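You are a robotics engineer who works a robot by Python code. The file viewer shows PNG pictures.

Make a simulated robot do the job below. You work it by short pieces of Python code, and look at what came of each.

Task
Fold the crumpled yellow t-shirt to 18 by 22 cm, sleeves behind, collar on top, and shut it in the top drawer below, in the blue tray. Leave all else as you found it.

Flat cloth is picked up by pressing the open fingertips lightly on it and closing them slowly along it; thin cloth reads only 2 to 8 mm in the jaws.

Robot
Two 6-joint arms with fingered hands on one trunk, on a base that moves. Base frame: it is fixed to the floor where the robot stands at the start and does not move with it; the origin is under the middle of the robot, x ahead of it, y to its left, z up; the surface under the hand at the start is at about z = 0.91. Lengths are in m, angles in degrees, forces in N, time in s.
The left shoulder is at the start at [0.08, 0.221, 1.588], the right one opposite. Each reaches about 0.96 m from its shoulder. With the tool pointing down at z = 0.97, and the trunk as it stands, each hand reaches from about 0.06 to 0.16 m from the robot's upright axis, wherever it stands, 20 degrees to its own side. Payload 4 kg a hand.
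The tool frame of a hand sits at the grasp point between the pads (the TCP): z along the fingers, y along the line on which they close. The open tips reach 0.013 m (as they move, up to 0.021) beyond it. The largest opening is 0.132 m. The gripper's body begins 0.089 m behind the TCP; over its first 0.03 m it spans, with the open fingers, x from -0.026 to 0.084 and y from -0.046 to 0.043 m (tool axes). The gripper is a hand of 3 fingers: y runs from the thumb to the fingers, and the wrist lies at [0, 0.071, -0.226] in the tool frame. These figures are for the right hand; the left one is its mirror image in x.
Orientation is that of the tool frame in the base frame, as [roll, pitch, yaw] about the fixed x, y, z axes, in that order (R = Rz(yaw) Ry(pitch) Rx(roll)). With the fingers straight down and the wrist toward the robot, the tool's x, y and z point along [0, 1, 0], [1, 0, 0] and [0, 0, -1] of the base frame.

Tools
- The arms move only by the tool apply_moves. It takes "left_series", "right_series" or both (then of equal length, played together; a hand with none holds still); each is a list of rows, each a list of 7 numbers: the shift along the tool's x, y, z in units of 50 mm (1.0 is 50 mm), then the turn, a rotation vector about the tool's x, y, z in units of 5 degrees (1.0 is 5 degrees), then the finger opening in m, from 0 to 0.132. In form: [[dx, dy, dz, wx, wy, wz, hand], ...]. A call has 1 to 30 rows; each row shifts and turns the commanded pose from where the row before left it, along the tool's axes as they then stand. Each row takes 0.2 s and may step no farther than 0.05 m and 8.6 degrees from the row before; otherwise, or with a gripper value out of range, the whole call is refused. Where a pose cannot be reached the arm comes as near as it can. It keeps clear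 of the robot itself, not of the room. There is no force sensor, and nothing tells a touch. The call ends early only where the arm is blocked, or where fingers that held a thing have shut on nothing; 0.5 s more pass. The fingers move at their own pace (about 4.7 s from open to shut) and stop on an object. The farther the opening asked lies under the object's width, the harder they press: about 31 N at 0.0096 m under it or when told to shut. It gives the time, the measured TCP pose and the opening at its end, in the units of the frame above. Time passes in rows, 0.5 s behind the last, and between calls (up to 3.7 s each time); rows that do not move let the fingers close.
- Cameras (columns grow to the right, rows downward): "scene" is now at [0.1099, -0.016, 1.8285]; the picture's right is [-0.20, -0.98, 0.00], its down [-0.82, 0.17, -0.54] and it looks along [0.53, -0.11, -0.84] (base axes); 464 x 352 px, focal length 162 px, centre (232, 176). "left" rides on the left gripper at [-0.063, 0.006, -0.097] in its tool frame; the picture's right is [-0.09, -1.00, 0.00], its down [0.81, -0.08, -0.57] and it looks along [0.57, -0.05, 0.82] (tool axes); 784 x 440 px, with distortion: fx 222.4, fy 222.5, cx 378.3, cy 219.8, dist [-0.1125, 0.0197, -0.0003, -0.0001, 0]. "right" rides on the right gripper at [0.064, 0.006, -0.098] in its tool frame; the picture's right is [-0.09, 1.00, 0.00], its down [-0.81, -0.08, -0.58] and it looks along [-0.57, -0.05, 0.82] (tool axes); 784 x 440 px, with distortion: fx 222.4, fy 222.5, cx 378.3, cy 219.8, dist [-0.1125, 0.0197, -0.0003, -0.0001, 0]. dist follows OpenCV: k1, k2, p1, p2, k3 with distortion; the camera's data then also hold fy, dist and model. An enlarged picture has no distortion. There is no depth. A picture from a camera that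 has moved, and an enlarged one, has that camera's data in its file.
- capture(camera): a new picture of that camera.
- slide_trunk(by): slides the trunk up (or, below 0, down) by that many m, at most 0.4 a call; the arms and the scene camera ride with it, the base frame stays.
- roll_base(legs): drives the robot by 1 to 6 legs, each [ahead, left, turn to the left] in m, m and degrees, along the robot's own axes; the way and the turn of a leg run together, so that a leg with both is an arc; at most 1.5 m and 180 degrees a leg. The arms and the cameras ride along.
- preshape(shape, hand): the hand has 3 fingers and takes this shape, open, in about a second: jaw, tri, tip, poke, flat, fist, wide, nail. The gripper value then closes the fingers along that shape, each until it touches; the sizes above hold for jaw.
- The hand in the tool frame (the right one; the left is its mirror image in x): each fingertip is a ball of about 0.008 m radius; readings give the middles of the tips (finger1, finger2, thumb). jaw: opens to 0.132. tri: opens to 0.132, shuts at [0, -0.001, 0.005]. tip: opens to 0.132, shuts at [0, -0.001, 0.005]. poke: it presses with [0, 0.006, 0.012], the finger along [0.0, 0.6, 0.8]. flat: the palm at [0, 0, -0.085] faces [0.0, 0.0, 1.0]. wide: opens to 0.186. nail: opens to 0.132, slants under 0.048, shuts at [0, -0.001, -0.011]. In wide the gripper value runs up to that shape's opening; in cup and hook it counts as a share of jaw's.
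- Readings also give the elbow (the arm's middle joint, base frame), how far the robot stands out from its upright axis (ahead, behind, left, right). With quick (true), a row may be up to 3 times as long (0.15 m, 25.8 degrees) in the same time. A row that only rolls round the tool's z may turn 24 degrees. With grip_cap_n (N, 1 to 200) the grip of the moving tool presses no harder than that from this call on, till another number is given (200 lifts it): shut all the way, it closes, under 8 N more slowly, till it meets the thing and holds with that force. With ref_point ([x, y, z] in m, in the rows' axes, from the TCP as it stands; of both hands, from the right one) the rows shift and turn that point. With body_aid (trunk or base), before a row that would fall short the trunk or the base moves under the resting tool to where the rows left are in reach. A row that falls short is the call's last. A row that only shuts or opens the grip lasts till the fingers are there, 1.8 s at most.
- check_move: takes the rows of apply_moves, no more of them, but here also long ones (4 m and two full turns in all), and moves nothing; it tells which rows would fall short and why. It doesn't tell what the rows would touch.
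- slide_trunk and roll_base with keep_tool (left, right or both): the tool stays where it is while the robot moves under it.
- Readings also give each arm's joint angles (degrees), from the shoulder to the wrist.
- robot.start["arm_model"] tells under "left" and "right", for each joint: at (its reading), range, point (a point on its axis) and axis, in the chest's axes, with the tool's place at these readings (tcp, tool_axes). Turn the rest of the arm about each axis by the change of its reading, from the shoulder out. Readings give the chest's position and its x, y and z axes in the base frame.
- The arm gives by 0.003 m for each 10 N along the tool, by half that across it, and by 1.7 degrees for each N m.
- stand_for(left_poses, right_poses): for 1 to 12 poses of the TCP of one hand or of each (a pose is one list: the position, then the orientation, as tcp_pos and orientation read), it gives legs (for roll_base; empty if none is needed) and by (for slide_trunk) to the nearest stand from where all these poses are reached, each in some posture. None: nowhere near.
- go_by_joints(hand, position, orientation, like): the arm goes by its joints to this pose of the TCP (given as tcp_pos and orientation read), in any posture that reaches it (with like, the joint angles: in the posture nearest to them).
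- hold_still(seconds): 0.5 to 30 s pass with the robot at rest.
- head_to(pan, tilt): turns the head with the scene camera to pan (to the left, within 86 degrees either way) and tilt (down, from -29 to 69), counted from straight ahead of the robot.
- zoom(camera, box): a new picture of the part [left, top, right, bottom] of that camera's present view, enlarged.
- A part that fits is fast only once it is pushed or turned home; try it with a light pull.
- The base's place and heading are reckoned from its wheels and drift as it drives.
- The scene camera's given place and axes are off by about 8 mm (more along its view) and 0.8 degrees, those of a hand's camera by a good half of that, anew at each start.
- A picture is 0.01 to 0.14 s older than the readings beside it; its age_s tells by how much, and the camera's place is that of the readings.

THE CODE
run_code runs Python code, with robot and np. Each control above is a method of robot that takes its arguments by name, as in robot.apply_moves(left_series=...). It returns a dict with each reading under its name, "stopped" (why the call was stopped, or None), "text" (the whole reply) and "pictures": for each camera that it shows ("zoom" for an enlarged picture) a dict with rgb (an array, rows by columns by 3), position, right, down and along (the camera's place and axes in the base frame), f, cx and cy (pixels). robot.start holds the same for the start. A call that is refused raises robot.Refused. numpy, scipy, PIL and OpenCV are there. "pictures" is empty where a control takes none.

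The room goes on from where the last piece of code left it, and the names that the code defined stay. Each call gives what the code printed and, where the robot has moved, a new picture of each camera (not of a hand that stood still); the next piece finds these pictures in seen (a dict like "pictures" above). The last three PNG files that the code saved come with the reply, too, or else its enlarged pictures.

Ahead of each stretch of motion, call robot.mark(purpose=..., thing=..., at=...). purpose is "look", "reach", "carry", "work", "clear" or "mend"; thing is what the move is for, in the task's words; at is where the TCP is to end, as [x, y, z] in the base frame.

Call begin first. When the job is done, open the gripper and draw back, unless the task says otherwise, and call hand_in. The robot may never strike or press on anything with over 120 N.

Request:
begin()

```text
The code runs in /workdir/runs/start0.
time_s: 0.0
left_tcp_pos: [0.469, 0.1474, 0.8837]
left_orientation: [-180.0, -0.1, 90.1]
left_opening: 0.1318
left_shape: jaw
left_fingertips: [[-0.0121, 0.0745, 0.0049], [0.0121, 0.0741, 0.004], [0.0001, -0.0746, 0.0038]]
left_joint angles: [-9.1, 16.5, 0.0, 58.1, 6.4, -113.9, 9.7]
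left_elbow: [0.221, 0.198, 1.239]
right_tcp_pos: [0.6194, -0.2851, 0.9967]
right_orientation: [-179.9, -0.1, 90.0]
right_opening: 0.1318
right_shape: jaw
right_fingertips: [[0.0114, 0.0731, 0.006], [-0.012, 0.0734, 0.0054], [-0.0007, -0.0745, 0.0035]]
right_joint angles: [6.0, 43.8, 0.0, 32.3, -4.3, -115.9, -6.5]
right_elbow: [0.365, -0.251, 1.343]
trunk travel left (down, up): [-0.84, 0.0]
robot x, y, heading: [0.0006, 0.0002, 0.1]
stands out: [0.75, 0.29, 0.3, 0.33]
chest position: [0.005, -0.0006, 1.5874]
chest axes: [[1.0, 0.0, -0.0031], [0.0, 1.0, 0.0004], [0.0031, -0.0004, 1.0]]
head pan, tilt: [-11.7, 57.0]
at 0 s; pictures: scene, right, left
```

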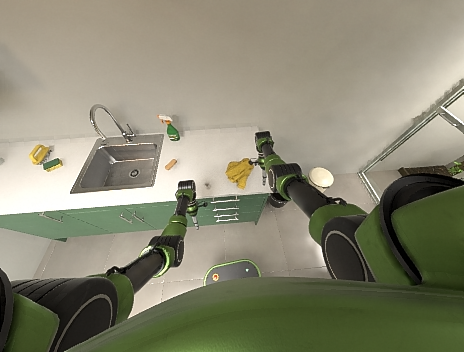

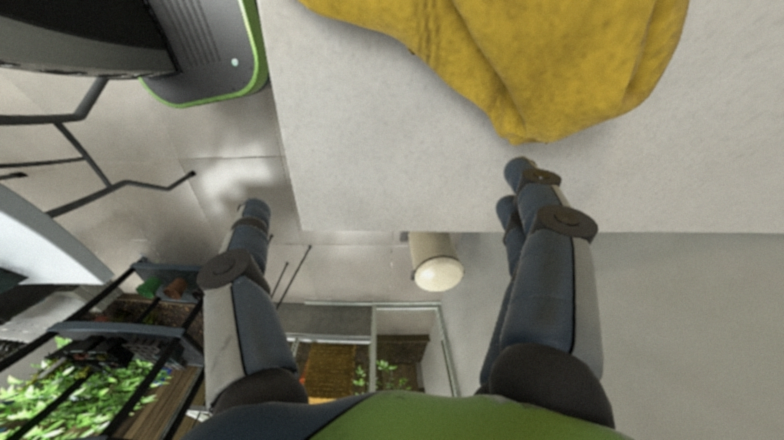

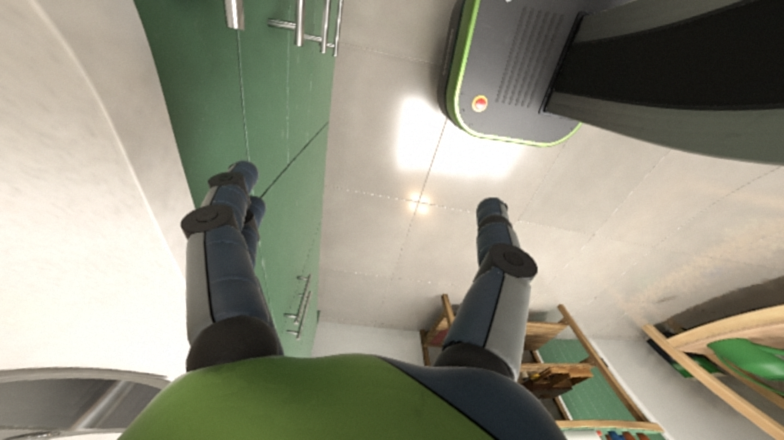

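```python
import json
from PIL import Image
print({k:(v if k not in('pictures','text') else None) for k,v in robot.start.items()})
def show(p,name): Image.fromarray(p['rgb']).save(name)
z=robot.zoom(camera='scene',box=[190,130,310,230]); 
print({k:v for k,v in z['pictures']['zoom'].items() if k!='rgb'}, z['pictures']['zoom']['rgb'].shape)
show(z['pictures']['zoom'],'z1.png')
z2=robot.zoom(camera='scene',box=[130,90,330,240]); show(z2['pictures']['zoom'],'z2.png')
z3=robot.zoom(camera='scene',box=[212,145,272,195]); show(z3['pictures']['zoom'],'z3.png')
```

```text
{'stopped': None, 'text': None, 'time_s': 0.0, 'left_tcp_pos': [0.469, 0.1474, 0.8837], 'left_orientation': [-180.0, -0.1, 90.1], 'left_opening': 0.1318, 'left_shape': 'jaw', 'left_fingertips': [[-0.0121, 0.0745, 0.0049], [0.0121, 0.0741, 0.004], [0.0001, -0.0746, 0.0038]], 'left_joint angles': [-9.1, 16.5, 0.0, 58.1, 6.4, -113.9, 9.7], 'left_elbow': [0.221, 0.198, 1.239], 'right_tcp_pos': [0.6194, -0.2851, 0.9967], 'right_orientation': [-179.9, -0.1, 90.0], 'right_opening': 0.1318, 'right_shape': 'jaw', 'right_fingertips': [[0.0114, 0.0731, 0.006], [-0.012, 0.0734, 0.0054], [-0.0007, -0.0745, 0.0035]], 'right_joint angles': [6.0, 43.8, 0.0, 32.3, -4.3, -115.9, -6.5], 'right_elbow': [0.365, -0.251, 1.343], 'trunk travel left (down, up)': [-0.84, 0.0], 'robot x, y, heading': [0.0006, 0.0002, 0.1], 'stands out': [0.75, 0.29, 0.3, 0.33], 'chest position': [0.005, -0.0006, 1.5874], 'chest axes': [[1.0, 0.0, -0.0031], [0.0, 1.0, 0.0004], [0.0031, -0.0004, 1.0]], 'head pan, tilt': [-11.7, 57.0], 'pictures': None, 'arm_model': {'left': {'at': [-9.11, 16.46, 0.0, 58.11, 6.39, -113.94, 9.72], 'range': [[-107.0, 107.0], [-66.0, 124.0], [0.0, 0.0], [2.0, 147.0], [-164.0, 164.0], [-115.0, 115.0], [-172.0, 172.0]], 'point':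 [[0.0747, 0.2215, 0.1039], [0.075, 0.2214, 0.0003], [0.1068, 0.2163, -0.1075], [0.2169, 0.1987, -0.3481], [0.3113, 0.1836, -0.4135], [0.5329, 0.148, -0.4747], [0.4882, 0.148, -0.5286]], 'axis': [[-0.0031, 0.0004, 1.0], [-0.1584, -0.9874, -0.0001], [0.0, 0.0, 0.0], [-0.1584, -0.9874, -0.0001], [-0.9526, 0.1528, 0.263], [-0.1285, -0.9859, 0.1072], [0.6386, 0.0005, 0.7696]], 'slides': [False, False, False, False, False, False, False], 'tcp': [0.4634, 0.1481, -0.7007], 'tool_axes': [[-0.0014, 1.0, 0.0006], [1.0, 0.0014, 0.0055], [0.0055, 0.0006, -1.0]]}, 'right': {'at': [6.03, 43.82, 0.0, 32.34, -4.27, -115.86, -6.52], 'range': [[-107.0, 107.0], [-66.0, 124.0], [0.0, 0.0], [2.0, 147.0], [-164.0, 164.0], [-115.0, 115.0], [-172.0, 172.0]], 'point': [[0.0747, -0.2202, 0.1041], [0.075, -0.2202, 0.0005], [0.1527, -0.2285, -0.0805], [0.3612, -0.2505, -0.2429], [0.4581, -0.2607, -0.3056], [0.6828, -0.2844, -0.3605], [0.6381, -0.2844, -0.4143]], 'axis': [[0.0031, -0.0004, -1.0], [-0.105, -0.9945, 0.0], [0.0, 0.0, 0.0], [-0.105, -0.9945, 0.0], [0.9664, -0.102, -0.236], [-0.0872, -0.9936, 0.0723], [-0.6392, 0.0001, -0.769]], 'slides': [False, False, False, False, False, False, False], 'tcp': [0.6132, -0.2844, -0.5864], 'tool_axes': [[-0.0001, 1.0, 0.0002], [1.0, 0.0001, 0.0046], [0.0046, 0.0002, -1.0]]}}}
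{'position': array([ 0.1099, -0.016 ,  1.8285]), 'right': array([-2.024e-01, -9.793e-01,  3.000e-04]), 'down': array([-0.8231,  0.17  , -0.5418]), 'along': array([ 0.5305, -0.1099, -0.8405]), 'f': 570.9, 'cx': 168.6, 'cy': 161.9, 'age_s': 0.048} (352, 464, 3)
at 0 s; pictures: z1.png, z2.png, z3.png
```

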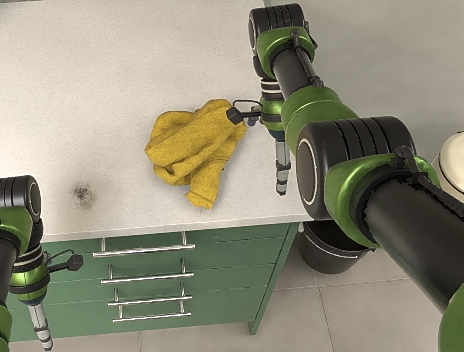

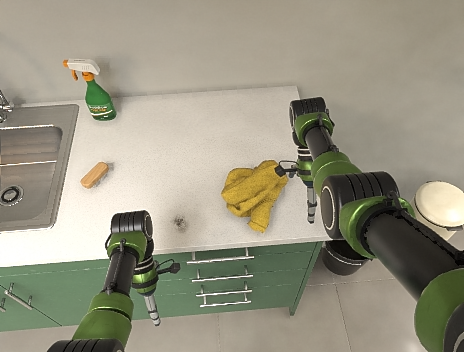

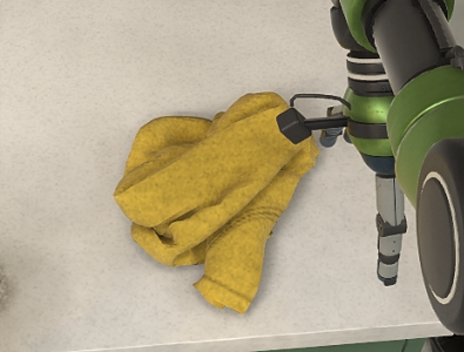

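```python
import cv2
from scipy.spatial.transform import Rotation as Rot
def ray(p,u,v):
    if 'dist' in p and p['dist'] is not None:
        K=np.array([[p['f'],0,p['cx']],[0,p.get('fy',p['f']),p['cy']],[0,0,1.]])
        xy=cv2.undistortPointsIter(np.array([[[u,v]]],float),K,np.array(p['dist'],float),None,None,(cv2.TERM_CRITERIA_COUNT|cv2.TERM_CRITERIA_EPS,100,1e-9))[0,0]
        x,y=xy
    else:
        x=(u-p['cx'])/p['f']; y=(v-p['cy'])/p['f']
    d=np.array(p['along'])+x*np.array(p['right'])+y*np.array(p['down'])
    return np.array(p['position']),d/np.linalg.norm(d)
def hit(p,u,v,z=0.91,ax=2):
    o,d=ray(p,u,v); t=(z-o[ax])/d[ax]; return o+t*d
def proj(p,P):
    P=np.atleast_2d(np.array(P,float)); q=P-np.array(p['position'])
    x=q@np.array(p['right']);y=q@np.array(p['down']);w=q@np.array(p['along'])
    x=x/w;y=y/w
    if 'dist' in p and p['dist'] is not None:
        k1,k2,p1,p2,k3=p['dist']; r2=x*x+y*y
        s=1+k1*r2+k2*r2**2+k3*r2**3
        x,y=x*s+2*p1*x*y+p2*(r2+2*x*x), y*s+p1*(r2+2*y*y)+2*p2*x*y
    return np.stack([p['f']*x+p['cx'],p.get('fy',p['f'])*y+p['cy']],-1)
np.set_printoptions(precision=4,suppress=True,linewidth=160)
P1=z['pictures']['zoom'];P2=z2['pictures']['zoom'];P3=z3['pictures']['zoom']
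for n,uv in dict(back_right=(298,86),front_right=(326,237),front_left=(0,268),back_left=(0,104),stain=(180,222),brush=(95,175),spray=(103,115),sink=(53,229),sinkb=(79,104)).items(): print(n,hit(P2,*uv))
for uv in [(114,195),(150,120),(265,93),(318,150),(245,313),(194,285),(165,265)]: print(uv,hit(P3,*uv,0.915))
S=robot.start['pictures']
print({k:v for k,v in S['right'].items() if k!='rgb'})
for uv in [(302,230),(258,0),(784,233),(520,143),(690,10)]: print(uv,hit(S['right'],*uv))
```

```text
back_right [ 1.1319 -0.4545  0.91  ]
front_right [ 0.5269 -0.3524  0.91  ]
front_left [0.6124 0.5096 0.91  ]
back_left [1.2523 0.5897 0.91  ]
stain [0.6547 0.0333 0.91  ]
brush [0.8706 0.2663 0.91  ]
spray [1.1252 0.2389 0.91  ]
sink [0.7037 0.3809 0.91  ]
sinkb [1.1967 0.3201 0.91  ]
(114, 195) [ 0.7218 -0.0959  0.915 ]
(150, 120) [ 0.8041 -0.1478  0.915 ]
(265, 93) [ 0.8145 -0.2701  0.915 ]
(318, 150) [ 0.7338 -0.3034  0.915 ]
(245, 313) [ 0.5714 -0.1886  0.915 ]
(194, 285) [ 0.6091 -0.1498  0.915 ]
(165, 265) [ 0.6353 -0.1281  0.915 ]
{'position': array([ 0.6253, -0.2218,  1.093 ]), 'right': array([ 0.9957, -0.0927, -0.0019]), 'down': array([-0.0748, -0.8151,  0.5745]), 'along': array([-0.0548, -0.5718, -0.8185]), 'f': 222.4, 'cx': 378.3, 'cy': 219.8, 'fy': 222.5, 'dist': array([-0.1125,  0.0197, -0.0003, -0.0001,  0.    ]), 'model': 'radial', 'age_s': 0.024}
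(302, 230) [ 0.5317 -0.3554  0.91  ]
(258, 0) [ 0.5519 -0.1703  0.91  ]
(784, 233) [ 1.0938 -0.4135  0.91  ]
(520, 143) [ 0.7403 -0.2814  0.91  ]
(690, 10) [ 0.8335 -0.2004  0.91  ]
at 0 s; pictures: none, as the robot has not moved
```

```python
def zm(cam,box,name=None,scale=2):
    p=robot.zoom(camera=cam,box=[float(b) for b in box])['pictures']['zoom']
    if name:
        im=Image.fromarray(p['rgb']); im=im.resize((int(im.width*scale),int(im.height*scale)),Image.LANCZOS); im.save(name)
    return p
a=zm('scene',[219,152,263,192],'a.png',2.5)
b=zm('scene',[195,185,275,235],'b.png',2.2)
c=zm('right',[280,0,720,200],'c.png',1.5)
```

```text
at 0 s; pictures: a.png, b.png, c.png
```

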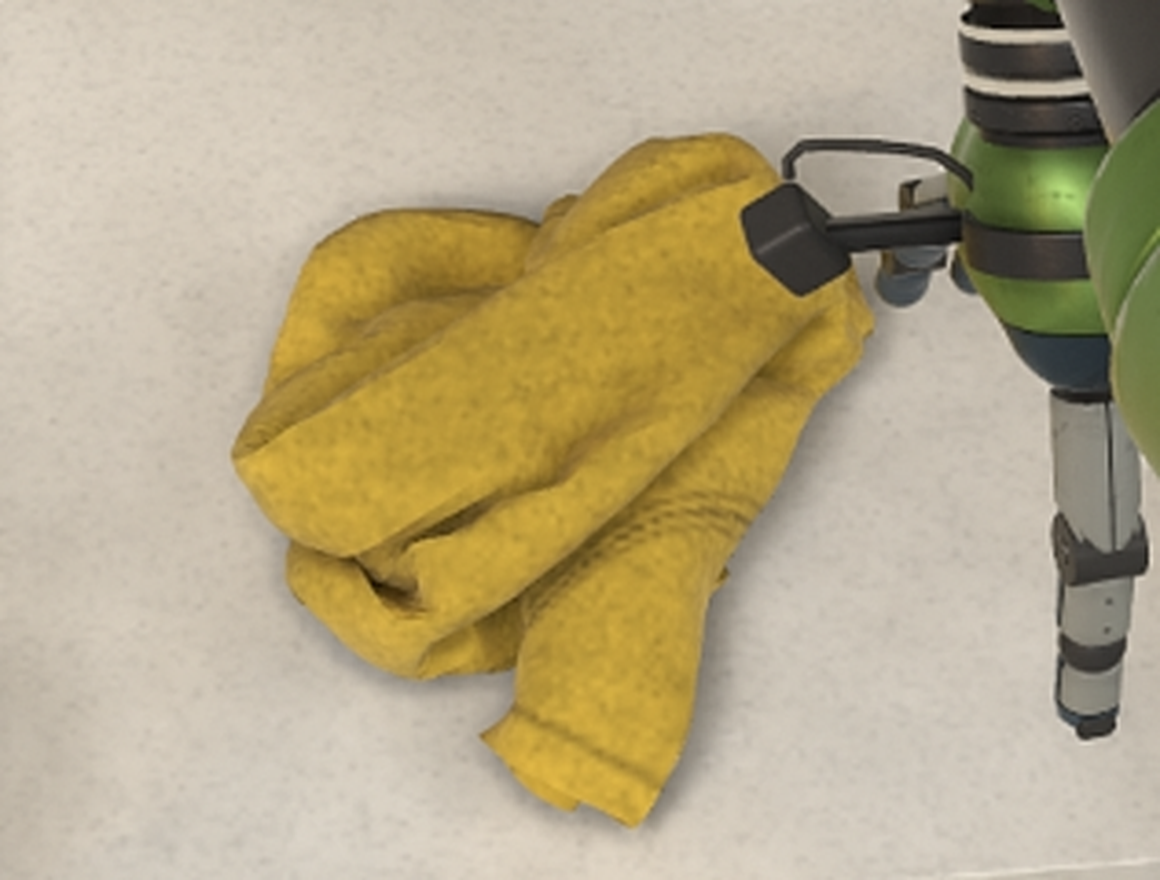

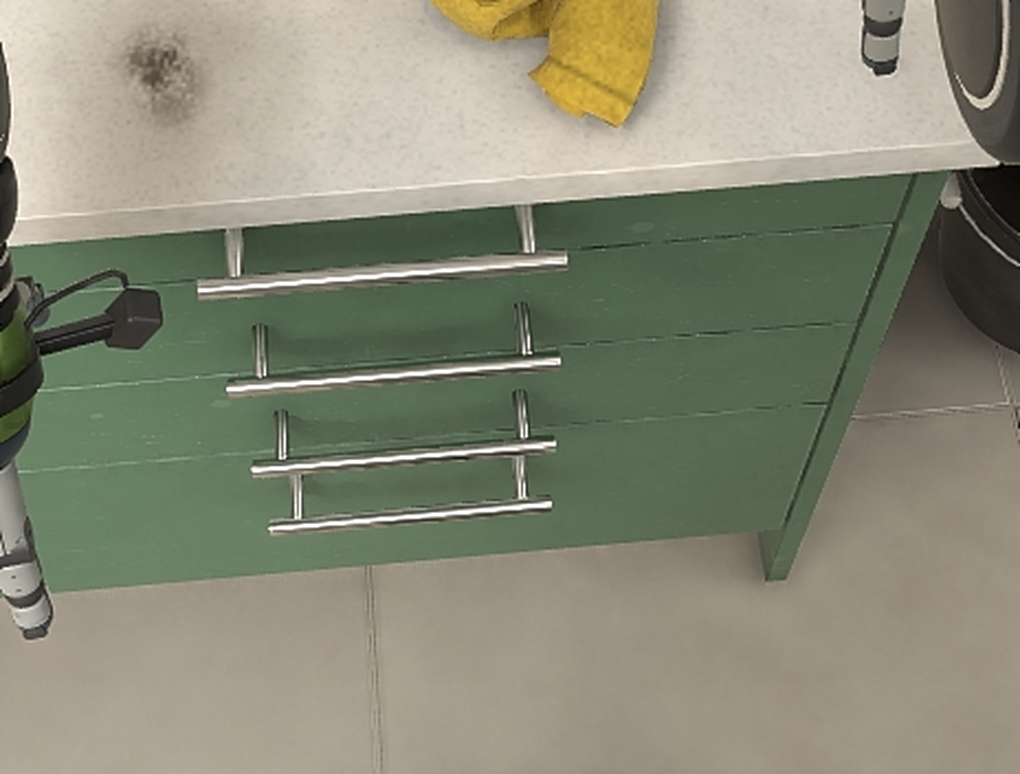

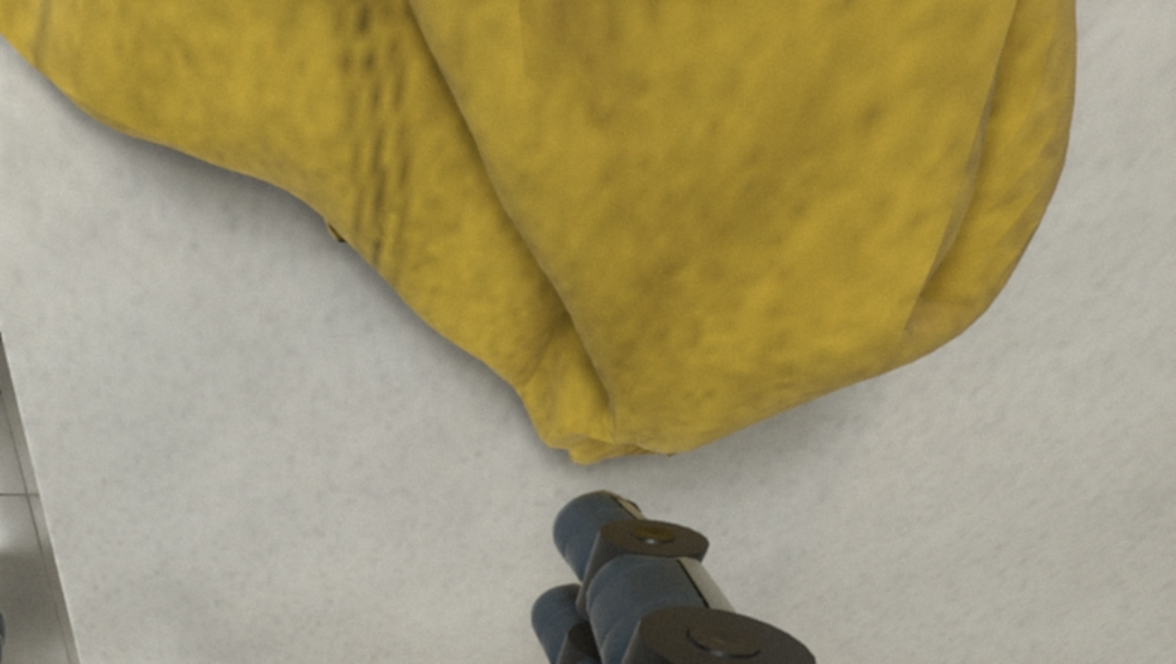

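```python
from scipy.optimize import least_squares
AM=robot.start['arm_model']
ST=dict(robot.start)
def Rv(ax,a): return Rot.from_rotvec(np.array(ax)/np.linalg.norm(ax)*np.radians(a)).as_matrix()
def fk(h,q,full=False):
    m=AM[h]; R=np.eye(3); t=np.zeros(3); pts=[]
    for i in range(7):
        p=np.array(m['point'][i]); pts.append(R@p+t)
        if i==2: continue
        Ri=Rv(m['axis'][i],q[i]-m['at'][i])
        t=R@(p-Ri@p)+t; R=R@Ri
    P=R@np.array(m['tcp'])+t; Rt=R@np.array(m['tool_axes']).T
    return (P,Rt,pts) if full else (P,Rt)
def chest(st=None):
    st=st or ST
    return np.array(st['chest position']),np.array(st['chest axes']).T
IDX=[0,1,3,4,5,6]
def ik(h,P,R,q0,ch=None):
    c,C=ch or chest()
    Pl=C.T@(np.array(P)-c); Rl=C.T@R
    rg=np.array(AM[h]['range'])[IDX]
    def f(x):
        q=np.zeros(7); q[IDX]=x
        p,r=fk(h,q)
        return np.r_[(p-Pl)*10,Rot.from_matrix(r@Rl.T).as_rotvec()]
    x0=np.clip(np.array(q0,float)[IDX],rg[:,0]+.01,rg[:,1]-.01)
    s=least_squares(f,x0,bounds=(rg[:,0],rg[:,1]),x_scale=30,max_nfev=40)
    q=np.zeros(7); q[IDX]=s.x
    return q,np.linalg.norm(s.fun[:3])/10,np.degrees(np.linalg.norm(s.fun[3:]))
def Rof(o): return Rot.from_euler('xyz',o,degrees=True).as_matrix()
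for h in('left','right'):
    c,C=chest(); p,r=fk(h,ST[h+'_joint angles']); print(C@p+c,ST[h+'_tcp_pos'])
# counter frame
TH=np.radians(-6.0); O=np.array([0.531,-0.354,0.91]); EU=np.array([np.cos(TH),np.sin(TH),0]); EV=np.array([-np.sin(TH),np.cos(TH),0])
def W(u,v,w=0): return O+u*EU+v*EV+np.array([0,0,w])
def UV(P): d=np.array(P)-O; return np.array([d@EU,d@EV,d[2]])
def ortho(name,u=(-0.1,0.66),v=(-0.1,0.8),w=0.0,res=0.001,grid=0.05,tile=(76,57),cam='scene'):
    us=np.arange(u[1],u[0],-res); vs=np.arange(v[1],v[0],-res)
    VV,UU=np.meshgrid(vs,us)
    PP=O+UU[...,None]*EU+VV[...,None]*EV+np.array([0,0,w])
    full=robot.capture(camera=cam)['pictures'][cam]
    px=proj(full,PP.reshape(-1,3)).reshape(*UU.shape,2).astype(np.float32)
    out=cv2.remap(full['rgb'],px[...,0],px[...,1],cv2.INTER_CUBIC)
    H,Wd=full['rgb'].shape[:2]
    x0,x1=max(0,px[...,0].min()),min(Wd,px[...,0].max()); y0,y1=max(0,px[...,1].min()),min(H,px[...,1].max())
    for ty in np.arange(y0,y1,tile[1]-6):
        for tx in np.arange(x0,x1,tile[0]-6):
            bx=min(tx,Wd-tile[0]); by=min(ty,H-tile[1])
            m=(px[...,0]>=bx+1)&(px[...,0]<bx+tile[0]-1)&(px[...,1]>=by+1)&(px[...,1]<by+tile[1]-1)
            if m.sum()<50: continue
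            p=zm(cam,[bx,by,bx+tile[0],by+tile[1]])
            q=proj(p,PP.reshape(-1,3)).reshape(*UU.shape,2).astype(np.float32)
            hh,ww=p['rgb'].shape[:2]
            m&=(q[...,0]>=1)&(q[...,0]<ww-2)&(q[...,1]>=1)&(q[...,1]<hh-2)
            im=cv2.remap(p['rgb'],q[...,0],q[...,1],cv2.INTER_CUBIC)
            out[m]=im[m]
    raw=out.copy()
    if grid:
        ov=out.copy()
        for g in np.arange(np.ceil(u[0]/grid)*grid,u[1],grid):
            r=int(round((u[1]-g)/res)); cv2.line(ov,(0,r),(out.shape[1],r),(0,0,255),1)
        for g in np.arange(np.ceil(v[0]/grid)*grid,v[1],grid):
            c=int(round((v[1]-g)/res)); cv2.line(ov,(c,0),(c,out.shape[0]),(0,0,255),1)
        out=cv2.addWeighted(out,0.8,ov,0.2,0)
        for g in np.arange(np.ceil(u[0]/grid)*grid,u[1],grid):
            r=int(round((u[1]-g)/res)); cv2.putText(out,'%.2f'%g,(2,r-2),0,0.4,(200,0,0),1)
        for g in np.arange(np.ceil(v[0]/grid)*grid,v[1],grid):
            c=int(round((v[1]-g)/res)); cv2.putText(out,'%.2f'%g,(c+2,12),0,0.4,(200,0,0),1)
    Image.fromarray(out).save(name)
    return raw
import time; t=time.time()
r=ortho('o.png'); print(time.time()-t)
s=zm('scene',[196,175,220,195],'s.png',1.2)
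```

```text
[0.4668 0.1477 0.8855] [0.469, 0.1474, 0.8837]
[ 0.6158 -0.2846  0.9987] [0.6194, -0.2851, 0.9967]
2.2074596881866455
at 0 s; pictures: o.png, s.png
```

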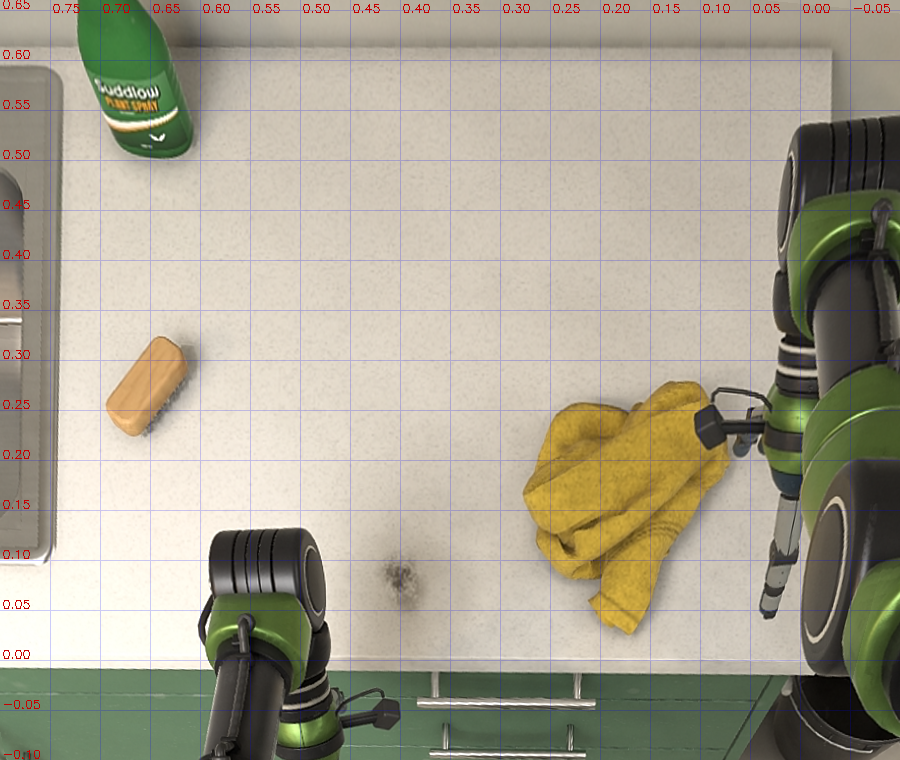

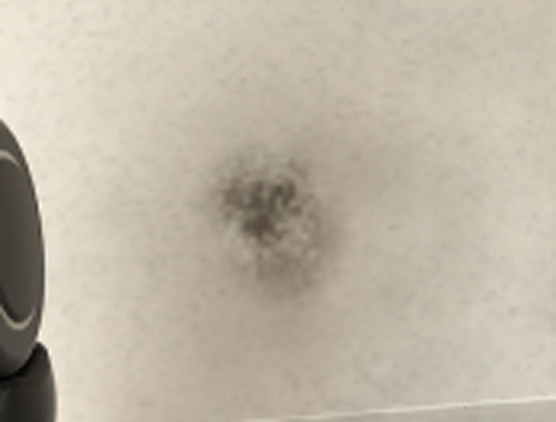

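```python
def tips(h,st=None):
    st=st or ST
    R=Rof(st[h+'_orientation']); return np.array(st[h+'_tcp_pos'])+np.array(st[h+'_fingertips'])@R.T
def tipview(cam,pts,half=10,name='t.png',size=400):
    full=robot.capture(camera=cam)['pictures'][cam]; ims=[]; ps=[]
    for P in pts:
        c=proj(full,P)[0]
        p=zm(cam,[c[0]-half,c[1]-half,c[0]+half,c[1]+half])
        q=proj(p,P)[0]; im=p['rgb'].copy(); s=size/im.shape[0]
        im=cv2.resize(im,None,fx=s,fy=s,interpolation=cv2.INTER_CUBIC)
        dist=np.linalg.norm(P-p['position'])
        cv2.circle(im,(int((q[0]+.5)*s),int((q[1]+.5)*s)),int(0.008/dist*p['f']*s),(255,0,0),1)
        ims.append(im[:size,:size] if im.shape[1]>=size else im); ps.append((p,s,q*s))
        print(P,q*s,im.shape,'mm/px',dist/p['f']/s*1000)
    Image.fromarray(np.hstack(ims)).save(name); return ps
ps=tipview('scene',[tips('right')[2],tips('right')[0],tips('left')[2]],8,'t.png')
pr=tipview('right',tips('right'),40,'tr.png')
pl=tipview('left',tips('left'),40,'tl.png')
```

```text
[ 0.5449 -0.2858  0.9933] [264.4875 199.7875] (400, 527, 3) mm/px 0.3321790398567557
[ 0.6925 -0.2737  0.9906] [263.5173 200.0129] (400, 527, 3) mm/px 0.35694086556681776
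[0.3944 0.1474 0.8799] [263.945  200.3683] (400, 527, 3) mm/px 0.34037853562760567
[ 0.6925 -0.2737  0.9906] [341.3979 208.3865] (400, 708, 3) mm/px 0.1311954378430678
[ 0.6928 -0.2971  0.9912] [344.7147 200.2834] (400, 708, 3) mm/px 0.13854942013833385
[ 0.5449 -0.2858  0.9933] [363.0449 199.5272] (400, 708, 3) mm/px 0.13797705256232007
[0.5435 0.1354 0.8788] [366.2936 208.4147] (400, 708, 3) mm/px 0.13197978124874862
[0.5431 0.1596 0.8797] [363.594  200.5885] (400, 708, 3) mm/px 0.13908039319006663
[0.3944 0.1474 0.8799] [344.7487 200.129 ] (400, 708, 3) mm/px 0.1385037501224295
at 0 s; pictures: t.png, tr.png, tl.png
```

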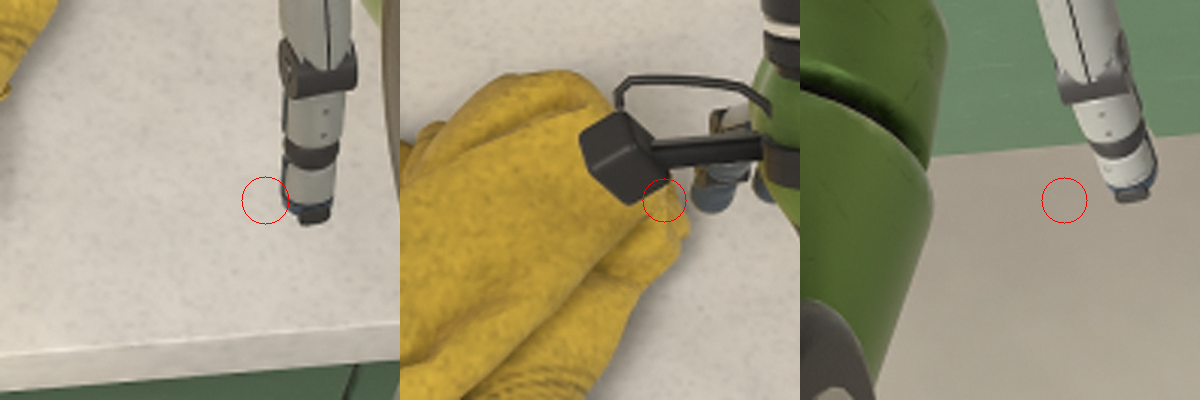

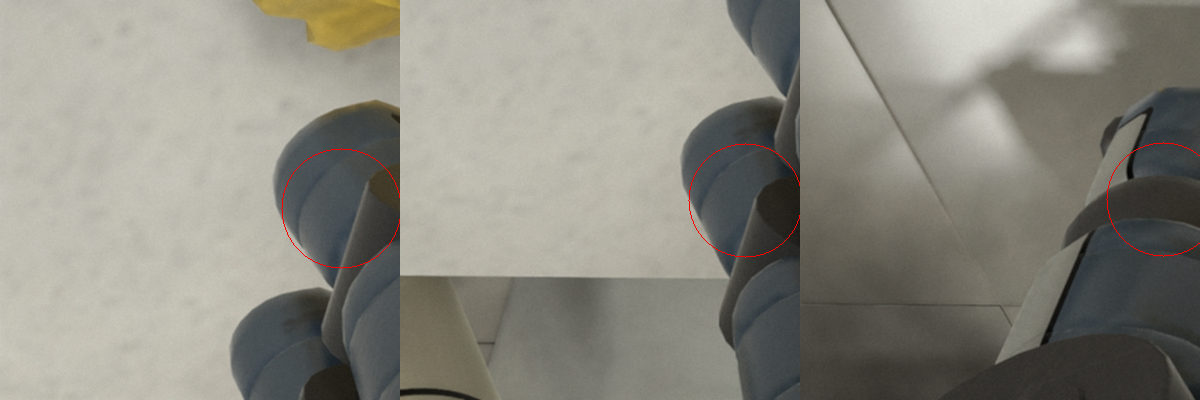

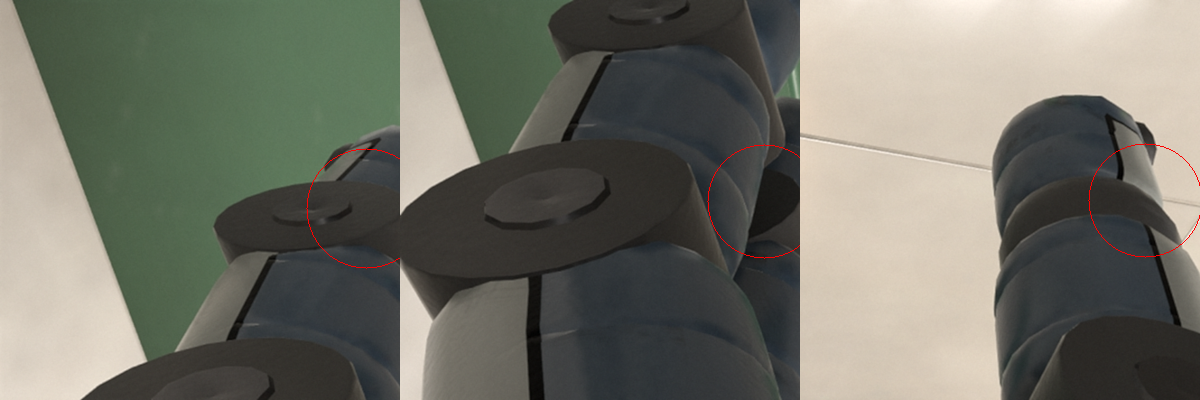

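```python
def tipview(cam,pts,half=10,name='t.png',size=400,fix=None):
    full=robot.capture(camera=cam)['pictures'][cam]; ims=[]; ps=[]
    for P in pts:
        c=proj(full,P)[0]
        p=zm(cam,[c[0]-half,c[1]-half,c[0]+half,c[1]+half])
        if fix: p=fix(p)
        q=proj(p,P)[0]; s=size/p['rgb'].shape[0]
        M=np.array([[s,0,size/2-q[0]*s],[0,s,size/2-q[1]*s]])
        im=cv2.warpAffine(p['rgb'],M,(size,size),flags=cv2.INTER_CUBIC)
        dist=np.linalg.norm(P-p['position'])
        cv2.circle(im,(size//2,size//2),int(0.008/dist*p['f']*s),(255,0,0),1)
        ims.append(im); ps.append((p,M))
    Image.fromarray(np.hstack(ims)).save(name); return ps
ps=tipview('scene',[tips('right')[2],tips('right')[0],tips('left')[2]],8,'t.png')
pr=tipview('right',tips('right'),40,'tr.png')
pl=tipview('left',tips('left'),40,'tl.png')
```

```text
at 0 s; pictures: t.png, tr.png, tl.png
```

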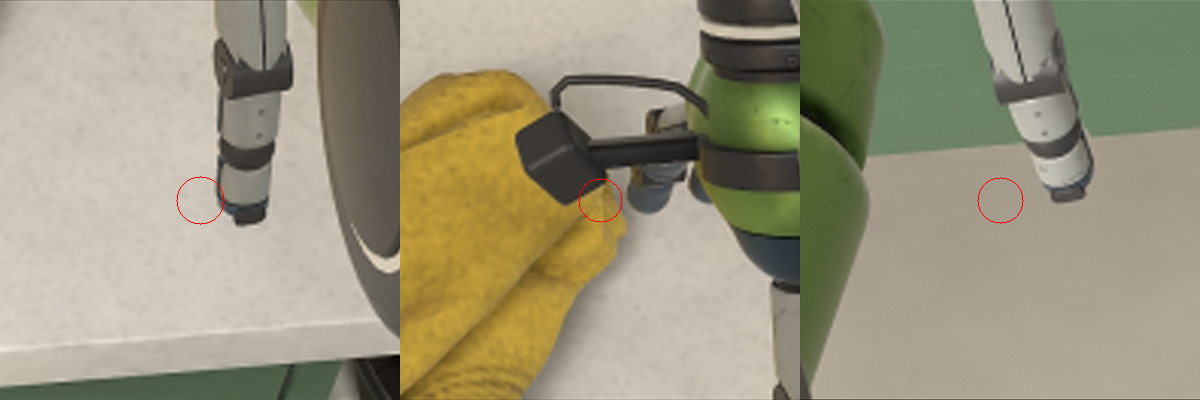

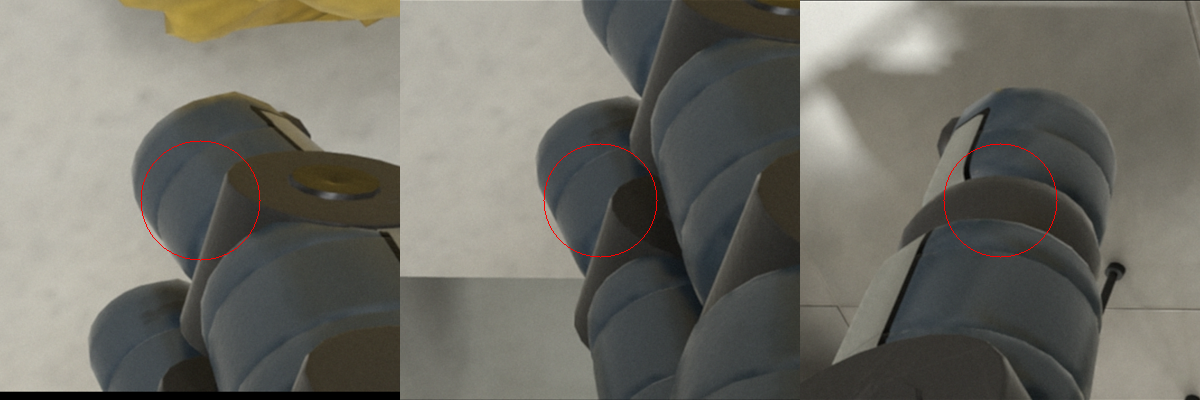

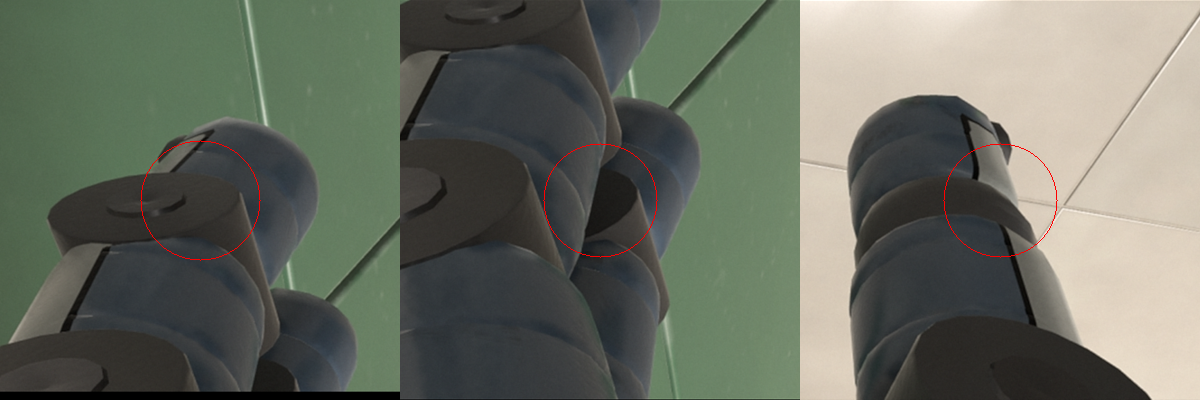

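```python
CAL={'scene':np.zeros(6),'left':np.zeros(6),'right':np.zeros(6)}
def fixp(p,x):
    B=np.array([p['right'],p['down'],p['along']]).T
    B2=B@Rot.from_rotvec(x[:3]).as_matrix()
    q=dict(p); q['position']=np.array(p['position'])+B@x[3:]; q['right'],q['down'],q['along']=B2.T
    return q
OBS={'scene':[],'left':[],'right':[]}
def addobs(cam,ps,pts,uvs):
    for (p,M),P,uv in zip(ps,pts,uvs):
        if uv is None: continue
        q=(np.array(uv,float)-M[:,2])/M[0,0]; OBS[cam].append((p,np.array(P),q))
def fitcam(cam,sr,sp,smm=0.0015):
    def f(x):
        r=[]
        for p,P,q in OBS[cam]:
            d=np.linalg.norm(P-p['position']); r+=list((proj(fixp(p,x),P)[0]-q)/p['f']*d/smm)
        return np.r_[r,x[:3]/np.radians(sr),x[3:]/np.array(sp)]
    s=least_squares(f,np.zeros(6),x_scale=0.01); CAL[cam]=s.x; print(cam,np.degrees(s.x[:3]),s.x[3:],s.fun[:-6]*smm*1000)
addobs('scene',ps,[tips('right')[2],tips('right')[0],tips('left')[2]],[(243,198),(249,192),(266,175)])
fitcam('scene',0.6,[0.005,0.005,0.008])
addobs('right',pr,tips('right'),[(205,168),(202,162),(245,155)]); fitcam('right',0.35,[0.003,0.003,0.005])
addobs('left',pl,tips('left'),[(248,187),(235,165),(116,165)]); fitcam('left',0.35,[0.003,0.003,0.005])
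Sf=fixp(S['scene'],CAL['scene'])
for zz in (0.1,0.2,0.3): print('base front',hit(Sf,230,260,zz))
Sl=fixp(S['left'],CAL['left'])
for zz in (0.1,0.2,0.3): print('base front l',hit(Sl,447,90,zz))
Sr=fixp(S['right'],CAL['right']); P2f=fixp(P2,CAL['scene'])
for zz in (0.91,0.90,0.89,0.88):
    print(zz,'hand',UV(hit(Sr,302,230,zz)),UV(hit(Sr,258,0,zz)),UV(hit(Sr,700,233,zz)),'scene',UV(hit(P2f,298,86,zz)),UV(hit(P2f,300,236,zz)),UV(hit(P2f,0,261,zz)))
def Rdown(psi,fwd=0,side=0):
    # tool y points psi deg left of +u; fingers lean fwd deg toward +u and side deg toward +v
    R=Rof([180,0,90+psi+np.degrees(TH)])
    t=np.array([fwd,side],float); n=np.linalg.norm(t)
    if n>1e-9:
        d=(t[0]*EU+t[1]*EV)/n; R=Rv(np.cross([0,0,-1.],d),n)@R
    return R
def chat(u,v,dz): return (W(u+0.005,v,1.5874-0.91+dz),Rv([0,0,1],np.degrees(TH)))
for dz in (0,-0.12,-0.25):
  ch=chat(-0.39,0.3,dz)
  for psi in (0,-45,-90,-135):
    line=''
    for v in (0.1,0.35):
        q=np.array(ST['right_joint angles'])
        for p_ in np.linspace(0,psi,5): q,_,_=ik('right',W(0.1,v,0.1),Rdown(p_),q,ch)
        for u in (0.05,0.15,0.25,0.35,0.45,0.55):
            q,e,a=ik('right',W(u,v,0.01),Rdown(psi),q,ch); line+=' %3.0f/%2.0f'%(e*1000,a)
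        line+=' |'
    print(dz,psi,line)
```

```text
scene [-0.2203 -0.8528 -0.0508] [-0.0026 -0.0016 -0.0119] [ 1.1915 -1.8027 -0.3445  1.1712 -1.0357  0.473 ]
right [-0.1329 -0.0902 -0.072 ] [-0.0025  0.0043 -0.0038] [-0.2644 -0.1968  0.2679  0.2523 -0.5419  0.896 ]
left [-0.1129  0.1002 -0.0067] [ 0.0025  0.0039 -0.0119] [-0.5783 -0.2154  0.0003  0.6215  1.1798  0.5052]
base front [ 0.2687 -0.0043  0.1   ]
base front [ 0.2593 -0.0047  0.2   ]
base front [ 0.2499 -0.0052  0.3   ]
base front l [0.2183 0.1147 0.1   ]
base front l [0.2468 0.1108 0.2   ]
base front l [0.2753 0.1068 0.3   ]
0.91 hand [-0.0046 -0.0078  0.    ] [-0.0037  0.1844  0.    ] [ 0.4939 -0.008   0.    ] scene [ 0.6084 -0.0147  0.    ] [0.0039 0.0884 0.    ] [0.007  0.9017 0.    ]
0.9 hand [-0.0089 -0.0157 -0.01  ] [-0.008   0.1867 -0.01  ] [ 0.516  -0.0159 -0.01  ] scene [ 0.6199 -0.018  -0.01  ] [ 0.0089  0.0862 -0.01  ] [ 0.012   0.9082 -0.01  ]
0.89 hand [-0.0133 -0.0235 -0.02  ] [-0.0123  0.1891 -0.02  ] [ 0.5381 -0.0237 -0.02  ] scene [ 0.6314 -0.0214 -0.02  ] [ 0.0139  0.0839 -0.02  ] [ 0.017   0.9147 -0.02  ]
0.88 hand [-0.0176 -0.0314 -0.03  ] [-0.0166  0.1914 -0.03  ] [ 0.5602 -0.0316 -0.03  ] scene [ 0.6429 -0.0247 -0.03  ] [ 0.0189  0.0817 -0.03  ] [ 0.022   0.9212 -0.03  ]
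0 0   16/22   4/ 6   9/11  31/29  74/45 140/56 |   0/ 0   4/ 5  20/21  50/37 102/50 171/59 |
0 -45   18/25   7/ 9   6/ 7  28/26  72/42 139/52 |   0/ 0   0/ 0  15/15  46/32 100/44 169/52 |
0 -90   25/33  14/18   1/ 1  21/18  68/34 137/43 |   0/ 0   0/ 0   5/ 5  38/23  96/35 168/42 |
0 -135   33/44  23/29  10/11  11/ 8  62/25 135/33 |   0/ 0   0/ 0   0/ 0  32/15  94/26 167/32 |
-0.12 0   88/29  35/15   1/ 2  13/16  37/36  84/53 |  27/22   6/ 9   6/ 8  23/26  54/44 112/58 |
-0.12 -45   56/38  18/24   4/ 6  10/13  34/32  82/50 |  24/32  12/16   1/ 1  18/19  50/38 109/52 |
-0.12 -90   38/49  24/33  11/15   3/ 3  26/24  77/41 |  32/43  20/27   8/ 9   9/ 9  42/29 106/42 |
-0.12 -135   46/61  32/44  20/26   6/ 6  17/14  72/31 |  38/51  27/36  15/18   1/ 1  36/21 103/33 |
-0.25 0  137/71 110/38  52/ 3   5/ 7  22/27  51/48 |  78/41  47/20   1/ 1  13/17  32/36  70/55 |
-0.25 -45  106/60  67/38  22/15   2/ 3  19/23  48/44 |  52/42  21/27   6/ 9   7/10  27/30  66/48 |
-0.25 -90   85/61  42/44  19/26   4/ 6  11/14  41/35 |  45/55  29/38  15/20   0/ 1  18/19  59/39 |
-0.25 -135   67/74  45/56  27/37  13/17   3/ 3  32/25 |  50/63  35/46  21/28   7/ 9  11/11  53/31 |
at 0 s; pictures: none, as the robot has not moved
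```

```python
def wrap(a): return (a+180)%360-180
def sub1(ax,a,b):
    ax=ax/np.linalg.norm(ax); a=a-ax*(a@ax); b=b-ax*(b@ax)
    return np.degrees(np.arctan2(ax@np.cross(a,b),a@b))
def rod(ax,deg):
    a=np.radians(deg); K=np.array([[0,-ax[2],ax[1]],[ax[2],0,-ax[0]],[-ax[1],ax[0],0]])
    return np.eye(3)+np.sin(a)*K+(1-np.cos(a))*K@K
GEO={}
for h in AM:
    m=AM[h]; pt=np.array(m['point']); ax=np.array(m['axis'],float); ax[2]=[1,0,0]; ax/=np.linalg.norm(ax,axis=1)[:,None]
    Rt=Rot.from_matrix(np.array(m['tool_axes']).T).as_matrix()
    GEO[h]=dict(pt=pt,ax=ax,Rt=Rt,wt=Rt.T@(pt[5]-np.array(m['tcp'])),at=np.array(m['at']),rg=np.array(m['range']))
def ika(h,P,R,ch=None):
    c,C=ch or chest(); g=GEO[h]; pt,ax=g['pt'],g['ax']
    Rl=C.T@R; Wp=C.T@(np.array(P)-c)+Rl@g['wt']
    d1=sub1(ax[0],pt[5]-pt[0],Wp-pt[0]); R1=rod(ax[0],d1)
    Wq=R1.T@(Wp-pt[0])+pt[0]
    a=pt[3]-pt[1]; b=pt[5]-pt[3]; la,lb=np.linalg.norm(a),np.linalg.norm(b); D=np.linalg.norm(Wq-pt[1])
    cs=(D*D-la*la-lb*lb)/(2*la*lb); over=max(0,D-(la+lb))
    bend=np.degrees(np.arccos(np.clip(cs,-1,1))); d4=bend-sub1(ax[3],a,b); R4=rod(ax[3],d4)
    d2=sub1(ax[1],a+R4@b,Wq-pt[1]); R2=rod(ax[1],d2)
    Rw=(R1@R2@R4).T@Rl@g['Rt'].T
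    t=Rw@ax[6]; a5,a6,a7=ax[4],ax[5],ax[6]
    cur=sub1(a6,a5,a7); ang=np.degrees(np.arccos(np.clip(a5@t,-1,1)))
    out=[]
    for s in (1,-1):
        d6=s*ang-cur; R6=rod(a6,d6); d5=sub1(a5,R6@a7,t); R5=rod(a5,d5)
        R7=(R5@R6).T@Rw; d7=sub1(a7,a6,R7@a6)
        q=wrap(g['at']+np.array([d1,d2,0,d4,d5,d6,d7]))
        mar=np.minimum(q-g['rg'][:,0],g['rg'][:,1]-q)[IDX].min()
        if over>0: mar=-over*1000-2
        out.append((q,mar))
    out.sort(key=lambda x:x[0][5])
    return out
for h in AM: print(ika(h,ST[h+'_tcp_pos'],Rof(ST[h+'_orientation'])))
ch=chat(-0.39,0.3,-0.12)
for psi in (0,-45,-90,-135,180,135,90,45): print(psi,ika('right',W(0.15,0.1,0.01),Rdown(psi),ch))
print(robot.check_move(right_series=[[0,-2,0,0,0,-18,0.1]])['text'])
```

```text
[(array([  -9.1089,   17.2712,    0.    ,   56.6066,    6.3593, -113.3913,    9.6791]), np.float64(1.6086561516250129)), (array([  -9.1089,   17.2712,    0.    ,   56.6066, -173.6321,  113.3986, -170.313 ]), np.float64(-9.632057682505206))]
[(array([   6.0489,   46.0229,    0.    ,   27.6809,   -4.1642, -113.6001,   -6.3641]), np.float64(1.399896741801939)), (array([  6.0489,  46.0229,   0.    ,  27.6809, 175.8301, 113.6106, 173.6321]), np.float64(-11.830050826014826))]
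0 [(array([  -2.2003,   23.7821,    0.    ,   73.191 ,    2.1144, -137.1123,    3.2208]), np.float64(-22.112323646197922)), (array([  -2.2003,   23.7821,    0.    ,   73.191 , -177.8942,  137.1229, -176.7866]), np.float64(-22.1228542327666))]
-45 [(array([   3.3295,   20.3576,    0.    ,   78.3756,   32.0707, -126.3703,   54.6708]), np.float64(-11.370296194549098)), (array([   3.3295,   20.3576,    0.    ,   78.3756, -147.9363,  126.3808, -125.3346]), np.float64(-11.380826781117776))]
-90 [(array([   6.2562,   12.6803,    0.    ,   89.2741,   41.0302, -103.2666,   93.1576]), np.float64(11.733418152216245)), (array([   6.2562,   12.6803,    0.    ,   89.2741, -138.9749,  103.2771,  -86.8452]), np.float64(11.722887565647568))]
-135 [(array([  4.146 ,   4.8097,   0.    ,  99.3475,  29.8765, -77.4284, 131.3448]), np.float64(37.57162589638055)), (array([   4.146 ,    4.8097,    0.    ,   99.3475, -150.1279,   77.4389,  -48.6558]), np.float64(13.872119416957872))]
180 [(array([  -2.9906,    1.6122,    0.    ,  103.1119,   -2.1015,  -64.9623, -176.8013]), np.float64(-4.801348828916474)), (array([ -2.9906,   1.6122,   0.    , 103.1119, 177.8942,  64.9729,   3.199 ]), np.float64(-13.894219963401952))]
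135 [(array([  -9.7453,    5.5455,    0.    ,   98.4638,  -32.1515,  -80.1073, -126.5111]), np.float64(34.892698365156065)), (array([ -9.7453,   5.5455,   0.    ,  98.4638, 147.8442,  80.1178,  53.488 ]), np.float64(16.155841419477497))]
90 [(array([ -11.2099,   13.6328,    0.    ,   87.9909,  -40.9838, -106.2075,  -89.1377]), np.float64(8.792527514384744)), (array([-11.2099,  13.6328,   0.    ,  87.9909, 139.011 , 106.218 ,  90.8592]), np.float64(8.781996927816067))]
45 [(array([  -7.8638,   21.012 ,    0.    ,   77.4081,  -29.6307, -128.4074,  -49.6069]), np.float64(-13.407385818428821)), (array([ -7.8638,  21.012 ,   0.    ,  77.4081, 150.3621, 128.4179, 130.3873]), np.float64(-13.41791640499747))]
right hand would fall short: row 1 (row 1: joint 5 at its end (1 is at the shoulder); short by 0.099 m and 87.0 degrees; another posture of the arm reaches the last pose; with body_aid the robot looks for a place from which the rows are in reach)
right fingertips at the last pose, as now bent (base frame): [[0.505, -0.211, 0.993], [0.529, -0.211, 0.993], [0.517, -0.36, 0.994]]
at 0 s; pictures: scene
```

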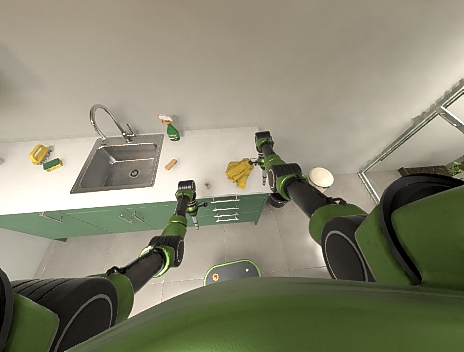

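```python
us=(0.03,0.1,0.2,0.3,0.4,0.5,0.56)
for ub,dz in ((-0.39,0),(-0.39,-0.1),(-0.33,-0.1),(-0.33,-0.2)):
  ch=chat(ub,0.3,dz); print('base',ub,'dz',dz,us)
  for psi,fw in ((0,0),(0,15),(0,30),(-45,0),(-45,15),(-90,0),(-90,15),(-135,0),(-135,20),(-165,0),(-165,20)):
    line=''
    for v in (0.05,0.2,0.42):
        for u in us:
            q,m=ika('right',W(u,v,0.01),Rdown(psi,fw),ch)[0]; line+=' %3.0f'%m if m>-30 else '   .'
        line+=' |'
    print('%5d %3d'%(psi,fw),line)
```

```text
base -0.39 dz 0 (0.03, 0.1, 0.2, 0.3, 0.4, 0.5, 0.56)
    0   0   -9  -5 -12   .   .   .   . |  -7  -2 -21   .   .   .   . |  10 -17   .   .   .   .   . |
    0  15    3   4  12   .   .   .   . |   4   6  15   .   .   .   . |  16  20   .   .   .   .   . |
    0  30   19  19  22  30   .   .   . |  20  20  24  18   .   .   . |  25  28  19   .   .   .   . |
  -45   0   -2   1  18   .   .   .   . |   8  10  22   .   .   .   . |  28  31   .   .   .   .   . |
  -45  15    8  10  17 -27   .   .   . |  20  20  25 -27   .   .   . |  37  38  -6   .   .   .   . |
  -90   0   18  21  29   .   .   .   . |  34  34  39   .   .   .   . |  54  55  -8   .   .   .   . |
  -90  15   28  30  36  19   .   .   . |  48  46  48  27   .   .   . |  55  64  43   .   .   .   . |
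 -135   0   47  49  54  20   .   .   . |  33  36  41  22   .   .   . |  -8   1  15   .   .   .   . |
 -135  20   45  55  68  48   .   .   . |  45  50  56  48   .   .   . |  17   4  -2 -19   .   .   . |
 -165   0   26  23  22  26   .   .   . |  -0  -6  -5   0   .   .   . |  38  32  28   .   .   .   . |
 -165  20   42  49  44  50 -26   .   . |  31  13  -1  -7   .   .   . |  48  57  46 -25   .   .   . |
base -0.39 dz -0.1 (0.03, 0.1, 0.2, 0.3, 0.4, 0.5, 0.56)
    0   0  -26 -23 -12   .   .   .   . | -23 -20 -10   .   .   .   . |  -8  -3   .   .   .   .   . |
    0  15  -14 -12  -6   9   .   .   . | -12 -11  -5  13   .   .   . |  -1   1  13   .   .   .   . |
    0  30    3   2   5  13 -21   .   . |   3   3   6  15   .   .   . |   8  10  17 -17   .   .   . |
  -45   0  -18 -14  -6 -29   .   .   . |  -6  -4   2 -28   .   .   . |  14  15  21   .   .   .   . |
  -45  15   -7  -5   1  13   .   .   . |   6   6   9  19   .   .   . |  23  23  27 -28   .   .   . |
  -90   0    5   8  14  27   .   .   . |  21  21  24  35   .   .   . |  40  40  44   .   .   .   . |
  -90  15   16  18  22  30 -27   .   . |  32  33  34  40 -22   .   . |  47  51  52  33   .   .   . |
 -135   0   33  35  40  48 -29   .   . |  25  28  32  37 -28   .   . |  -8  -1   8  21   .   .   . |
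 -135  20   30  38  52  61  38   .   . |  29  37  42  47  39   .   . |   4  -7   3  14   .   .   . |
 -165   0   19  17  16  17 -10   .   . |  -2  -6  -6  -3 -15   .   . |  29  24  18  18   .   .   . |
 -165  20   28  32  27  27  35   .   . |  14   2  -7  -4   1   .   . |  46  40  34  35   .   .   . |
base -0.33 dz -0.1 (0.03, 0.1, 0.2, 0.3, 0.4, 0.5, 0.56)
    0   0  -27 -26 -20  -3   .   .   . | -24 -23 -17   3   .   .   . |  -9  -7   3   .   .   .   . |
    0  15  -13 -14 -11  -2 -20   .   . | -11 -12  -9  -0 -29   .   . |  -2  -1   4 -15   .   .   . |
    0  30    5   2   3   8  20   .   . |   5   3   4   9  22   .   . |   8   8  12  22   .   .   . |
  -45   0  -19 -17 -12   1   .   .   . |  -5  -6  -3   7   .   .   . |  15  14  17   .   .   .   . |
  -45  15   -7  -6  -3   4  -9   .   . |   8   6   6  12  -8   .   . |  24  22  24  32   .   .   . |
  -90   0    3   6  10  18 -22   .   . |  23  21  22  27 -17   .   . |  39  40  41  37   .   .   . |
  -90  15   14  16  19  25  36   .   . |  25  34  33  36  44   .   . |  39  48  51  55 -19   .   . |
 -135   0   26  34  37  42  41   .   . |  23  26  29  33  41   .   . |  -1  -7   3  12   .   .   . |
 -135  20   24  31  43  58  62 -14   . |  24  30  39  44  51 -13   . |  14   2  -4   7  21   .   . |
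 -165   0   23  19  16  16  18   .   . |   4  -2  -8  -4  -1   .   . |  35  29  21  17 -29   .   . |
 -165  20   23  29  29  27  29  19   . |  25  12  -2  -7  -3  -5   . |  40  45  37  33  29   .   . |
base -0.33 dz -0.2 (0.03, 0.1, 0.2, 0.3, 0.4, 0.5, 0.56)
    0   0    .   .   . -23   .   .   . |   .   .   . -20   .   .   . | -21 -21 -15 -29   .   .   . |
    0  15    .   . -26 -18  -2   .   . | -29 -28 -25 -16   2   .   . | -16 -16 -11   1   .   .   . |
    0  30  -13 -15 -14  -8   2 -19   . | -13 -14 -13  -7   4 -28   . |  -8  -7  -4   5  -9   .   . |
  -45   0    .   . -25 -15 -26   .   . | -18 -18 -15  -8 -25   .   . |   3   2   4  15   .   .   . |
  -45  15  -23 -21 -17 -10   4   .   . |  -7  -9  -7  -2  10   .   . |  10   9  10  16 -23   .   . |
  -90   0   -9  -7  -2   6  19   .   . |   9   8  10  15  26   .   . |  27  26  28  33 -25   .   . |
  -90  15    1   4   8  13  22 -23   . |  11  20  20  23  31 -18   . |  28  36  37  40  40   .   . |
 -135   0   12  20  23  29  39 -26   . |  11  19  23  27  32 -25   . |  -2  -7   1   8  17   .   . |
 -135  20    8  15  28  45  52  45 -24 |   8  15  28  35  40  46 -23 |   4  -5  -0   8  16 -23   . |
 -165   0    8  14  12  12  13  -6   . |   2  -4  -8  -5  -3 -12   . |  28  22  16  12  11   .   . |
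 -165  20    7  13  20  18  19  24  -7 |   9   4  -6  -6  -2   1 -13 |  32  32  25  20  19 -24   . |
at 0 s; pictures: none, as the robot has not moved
```

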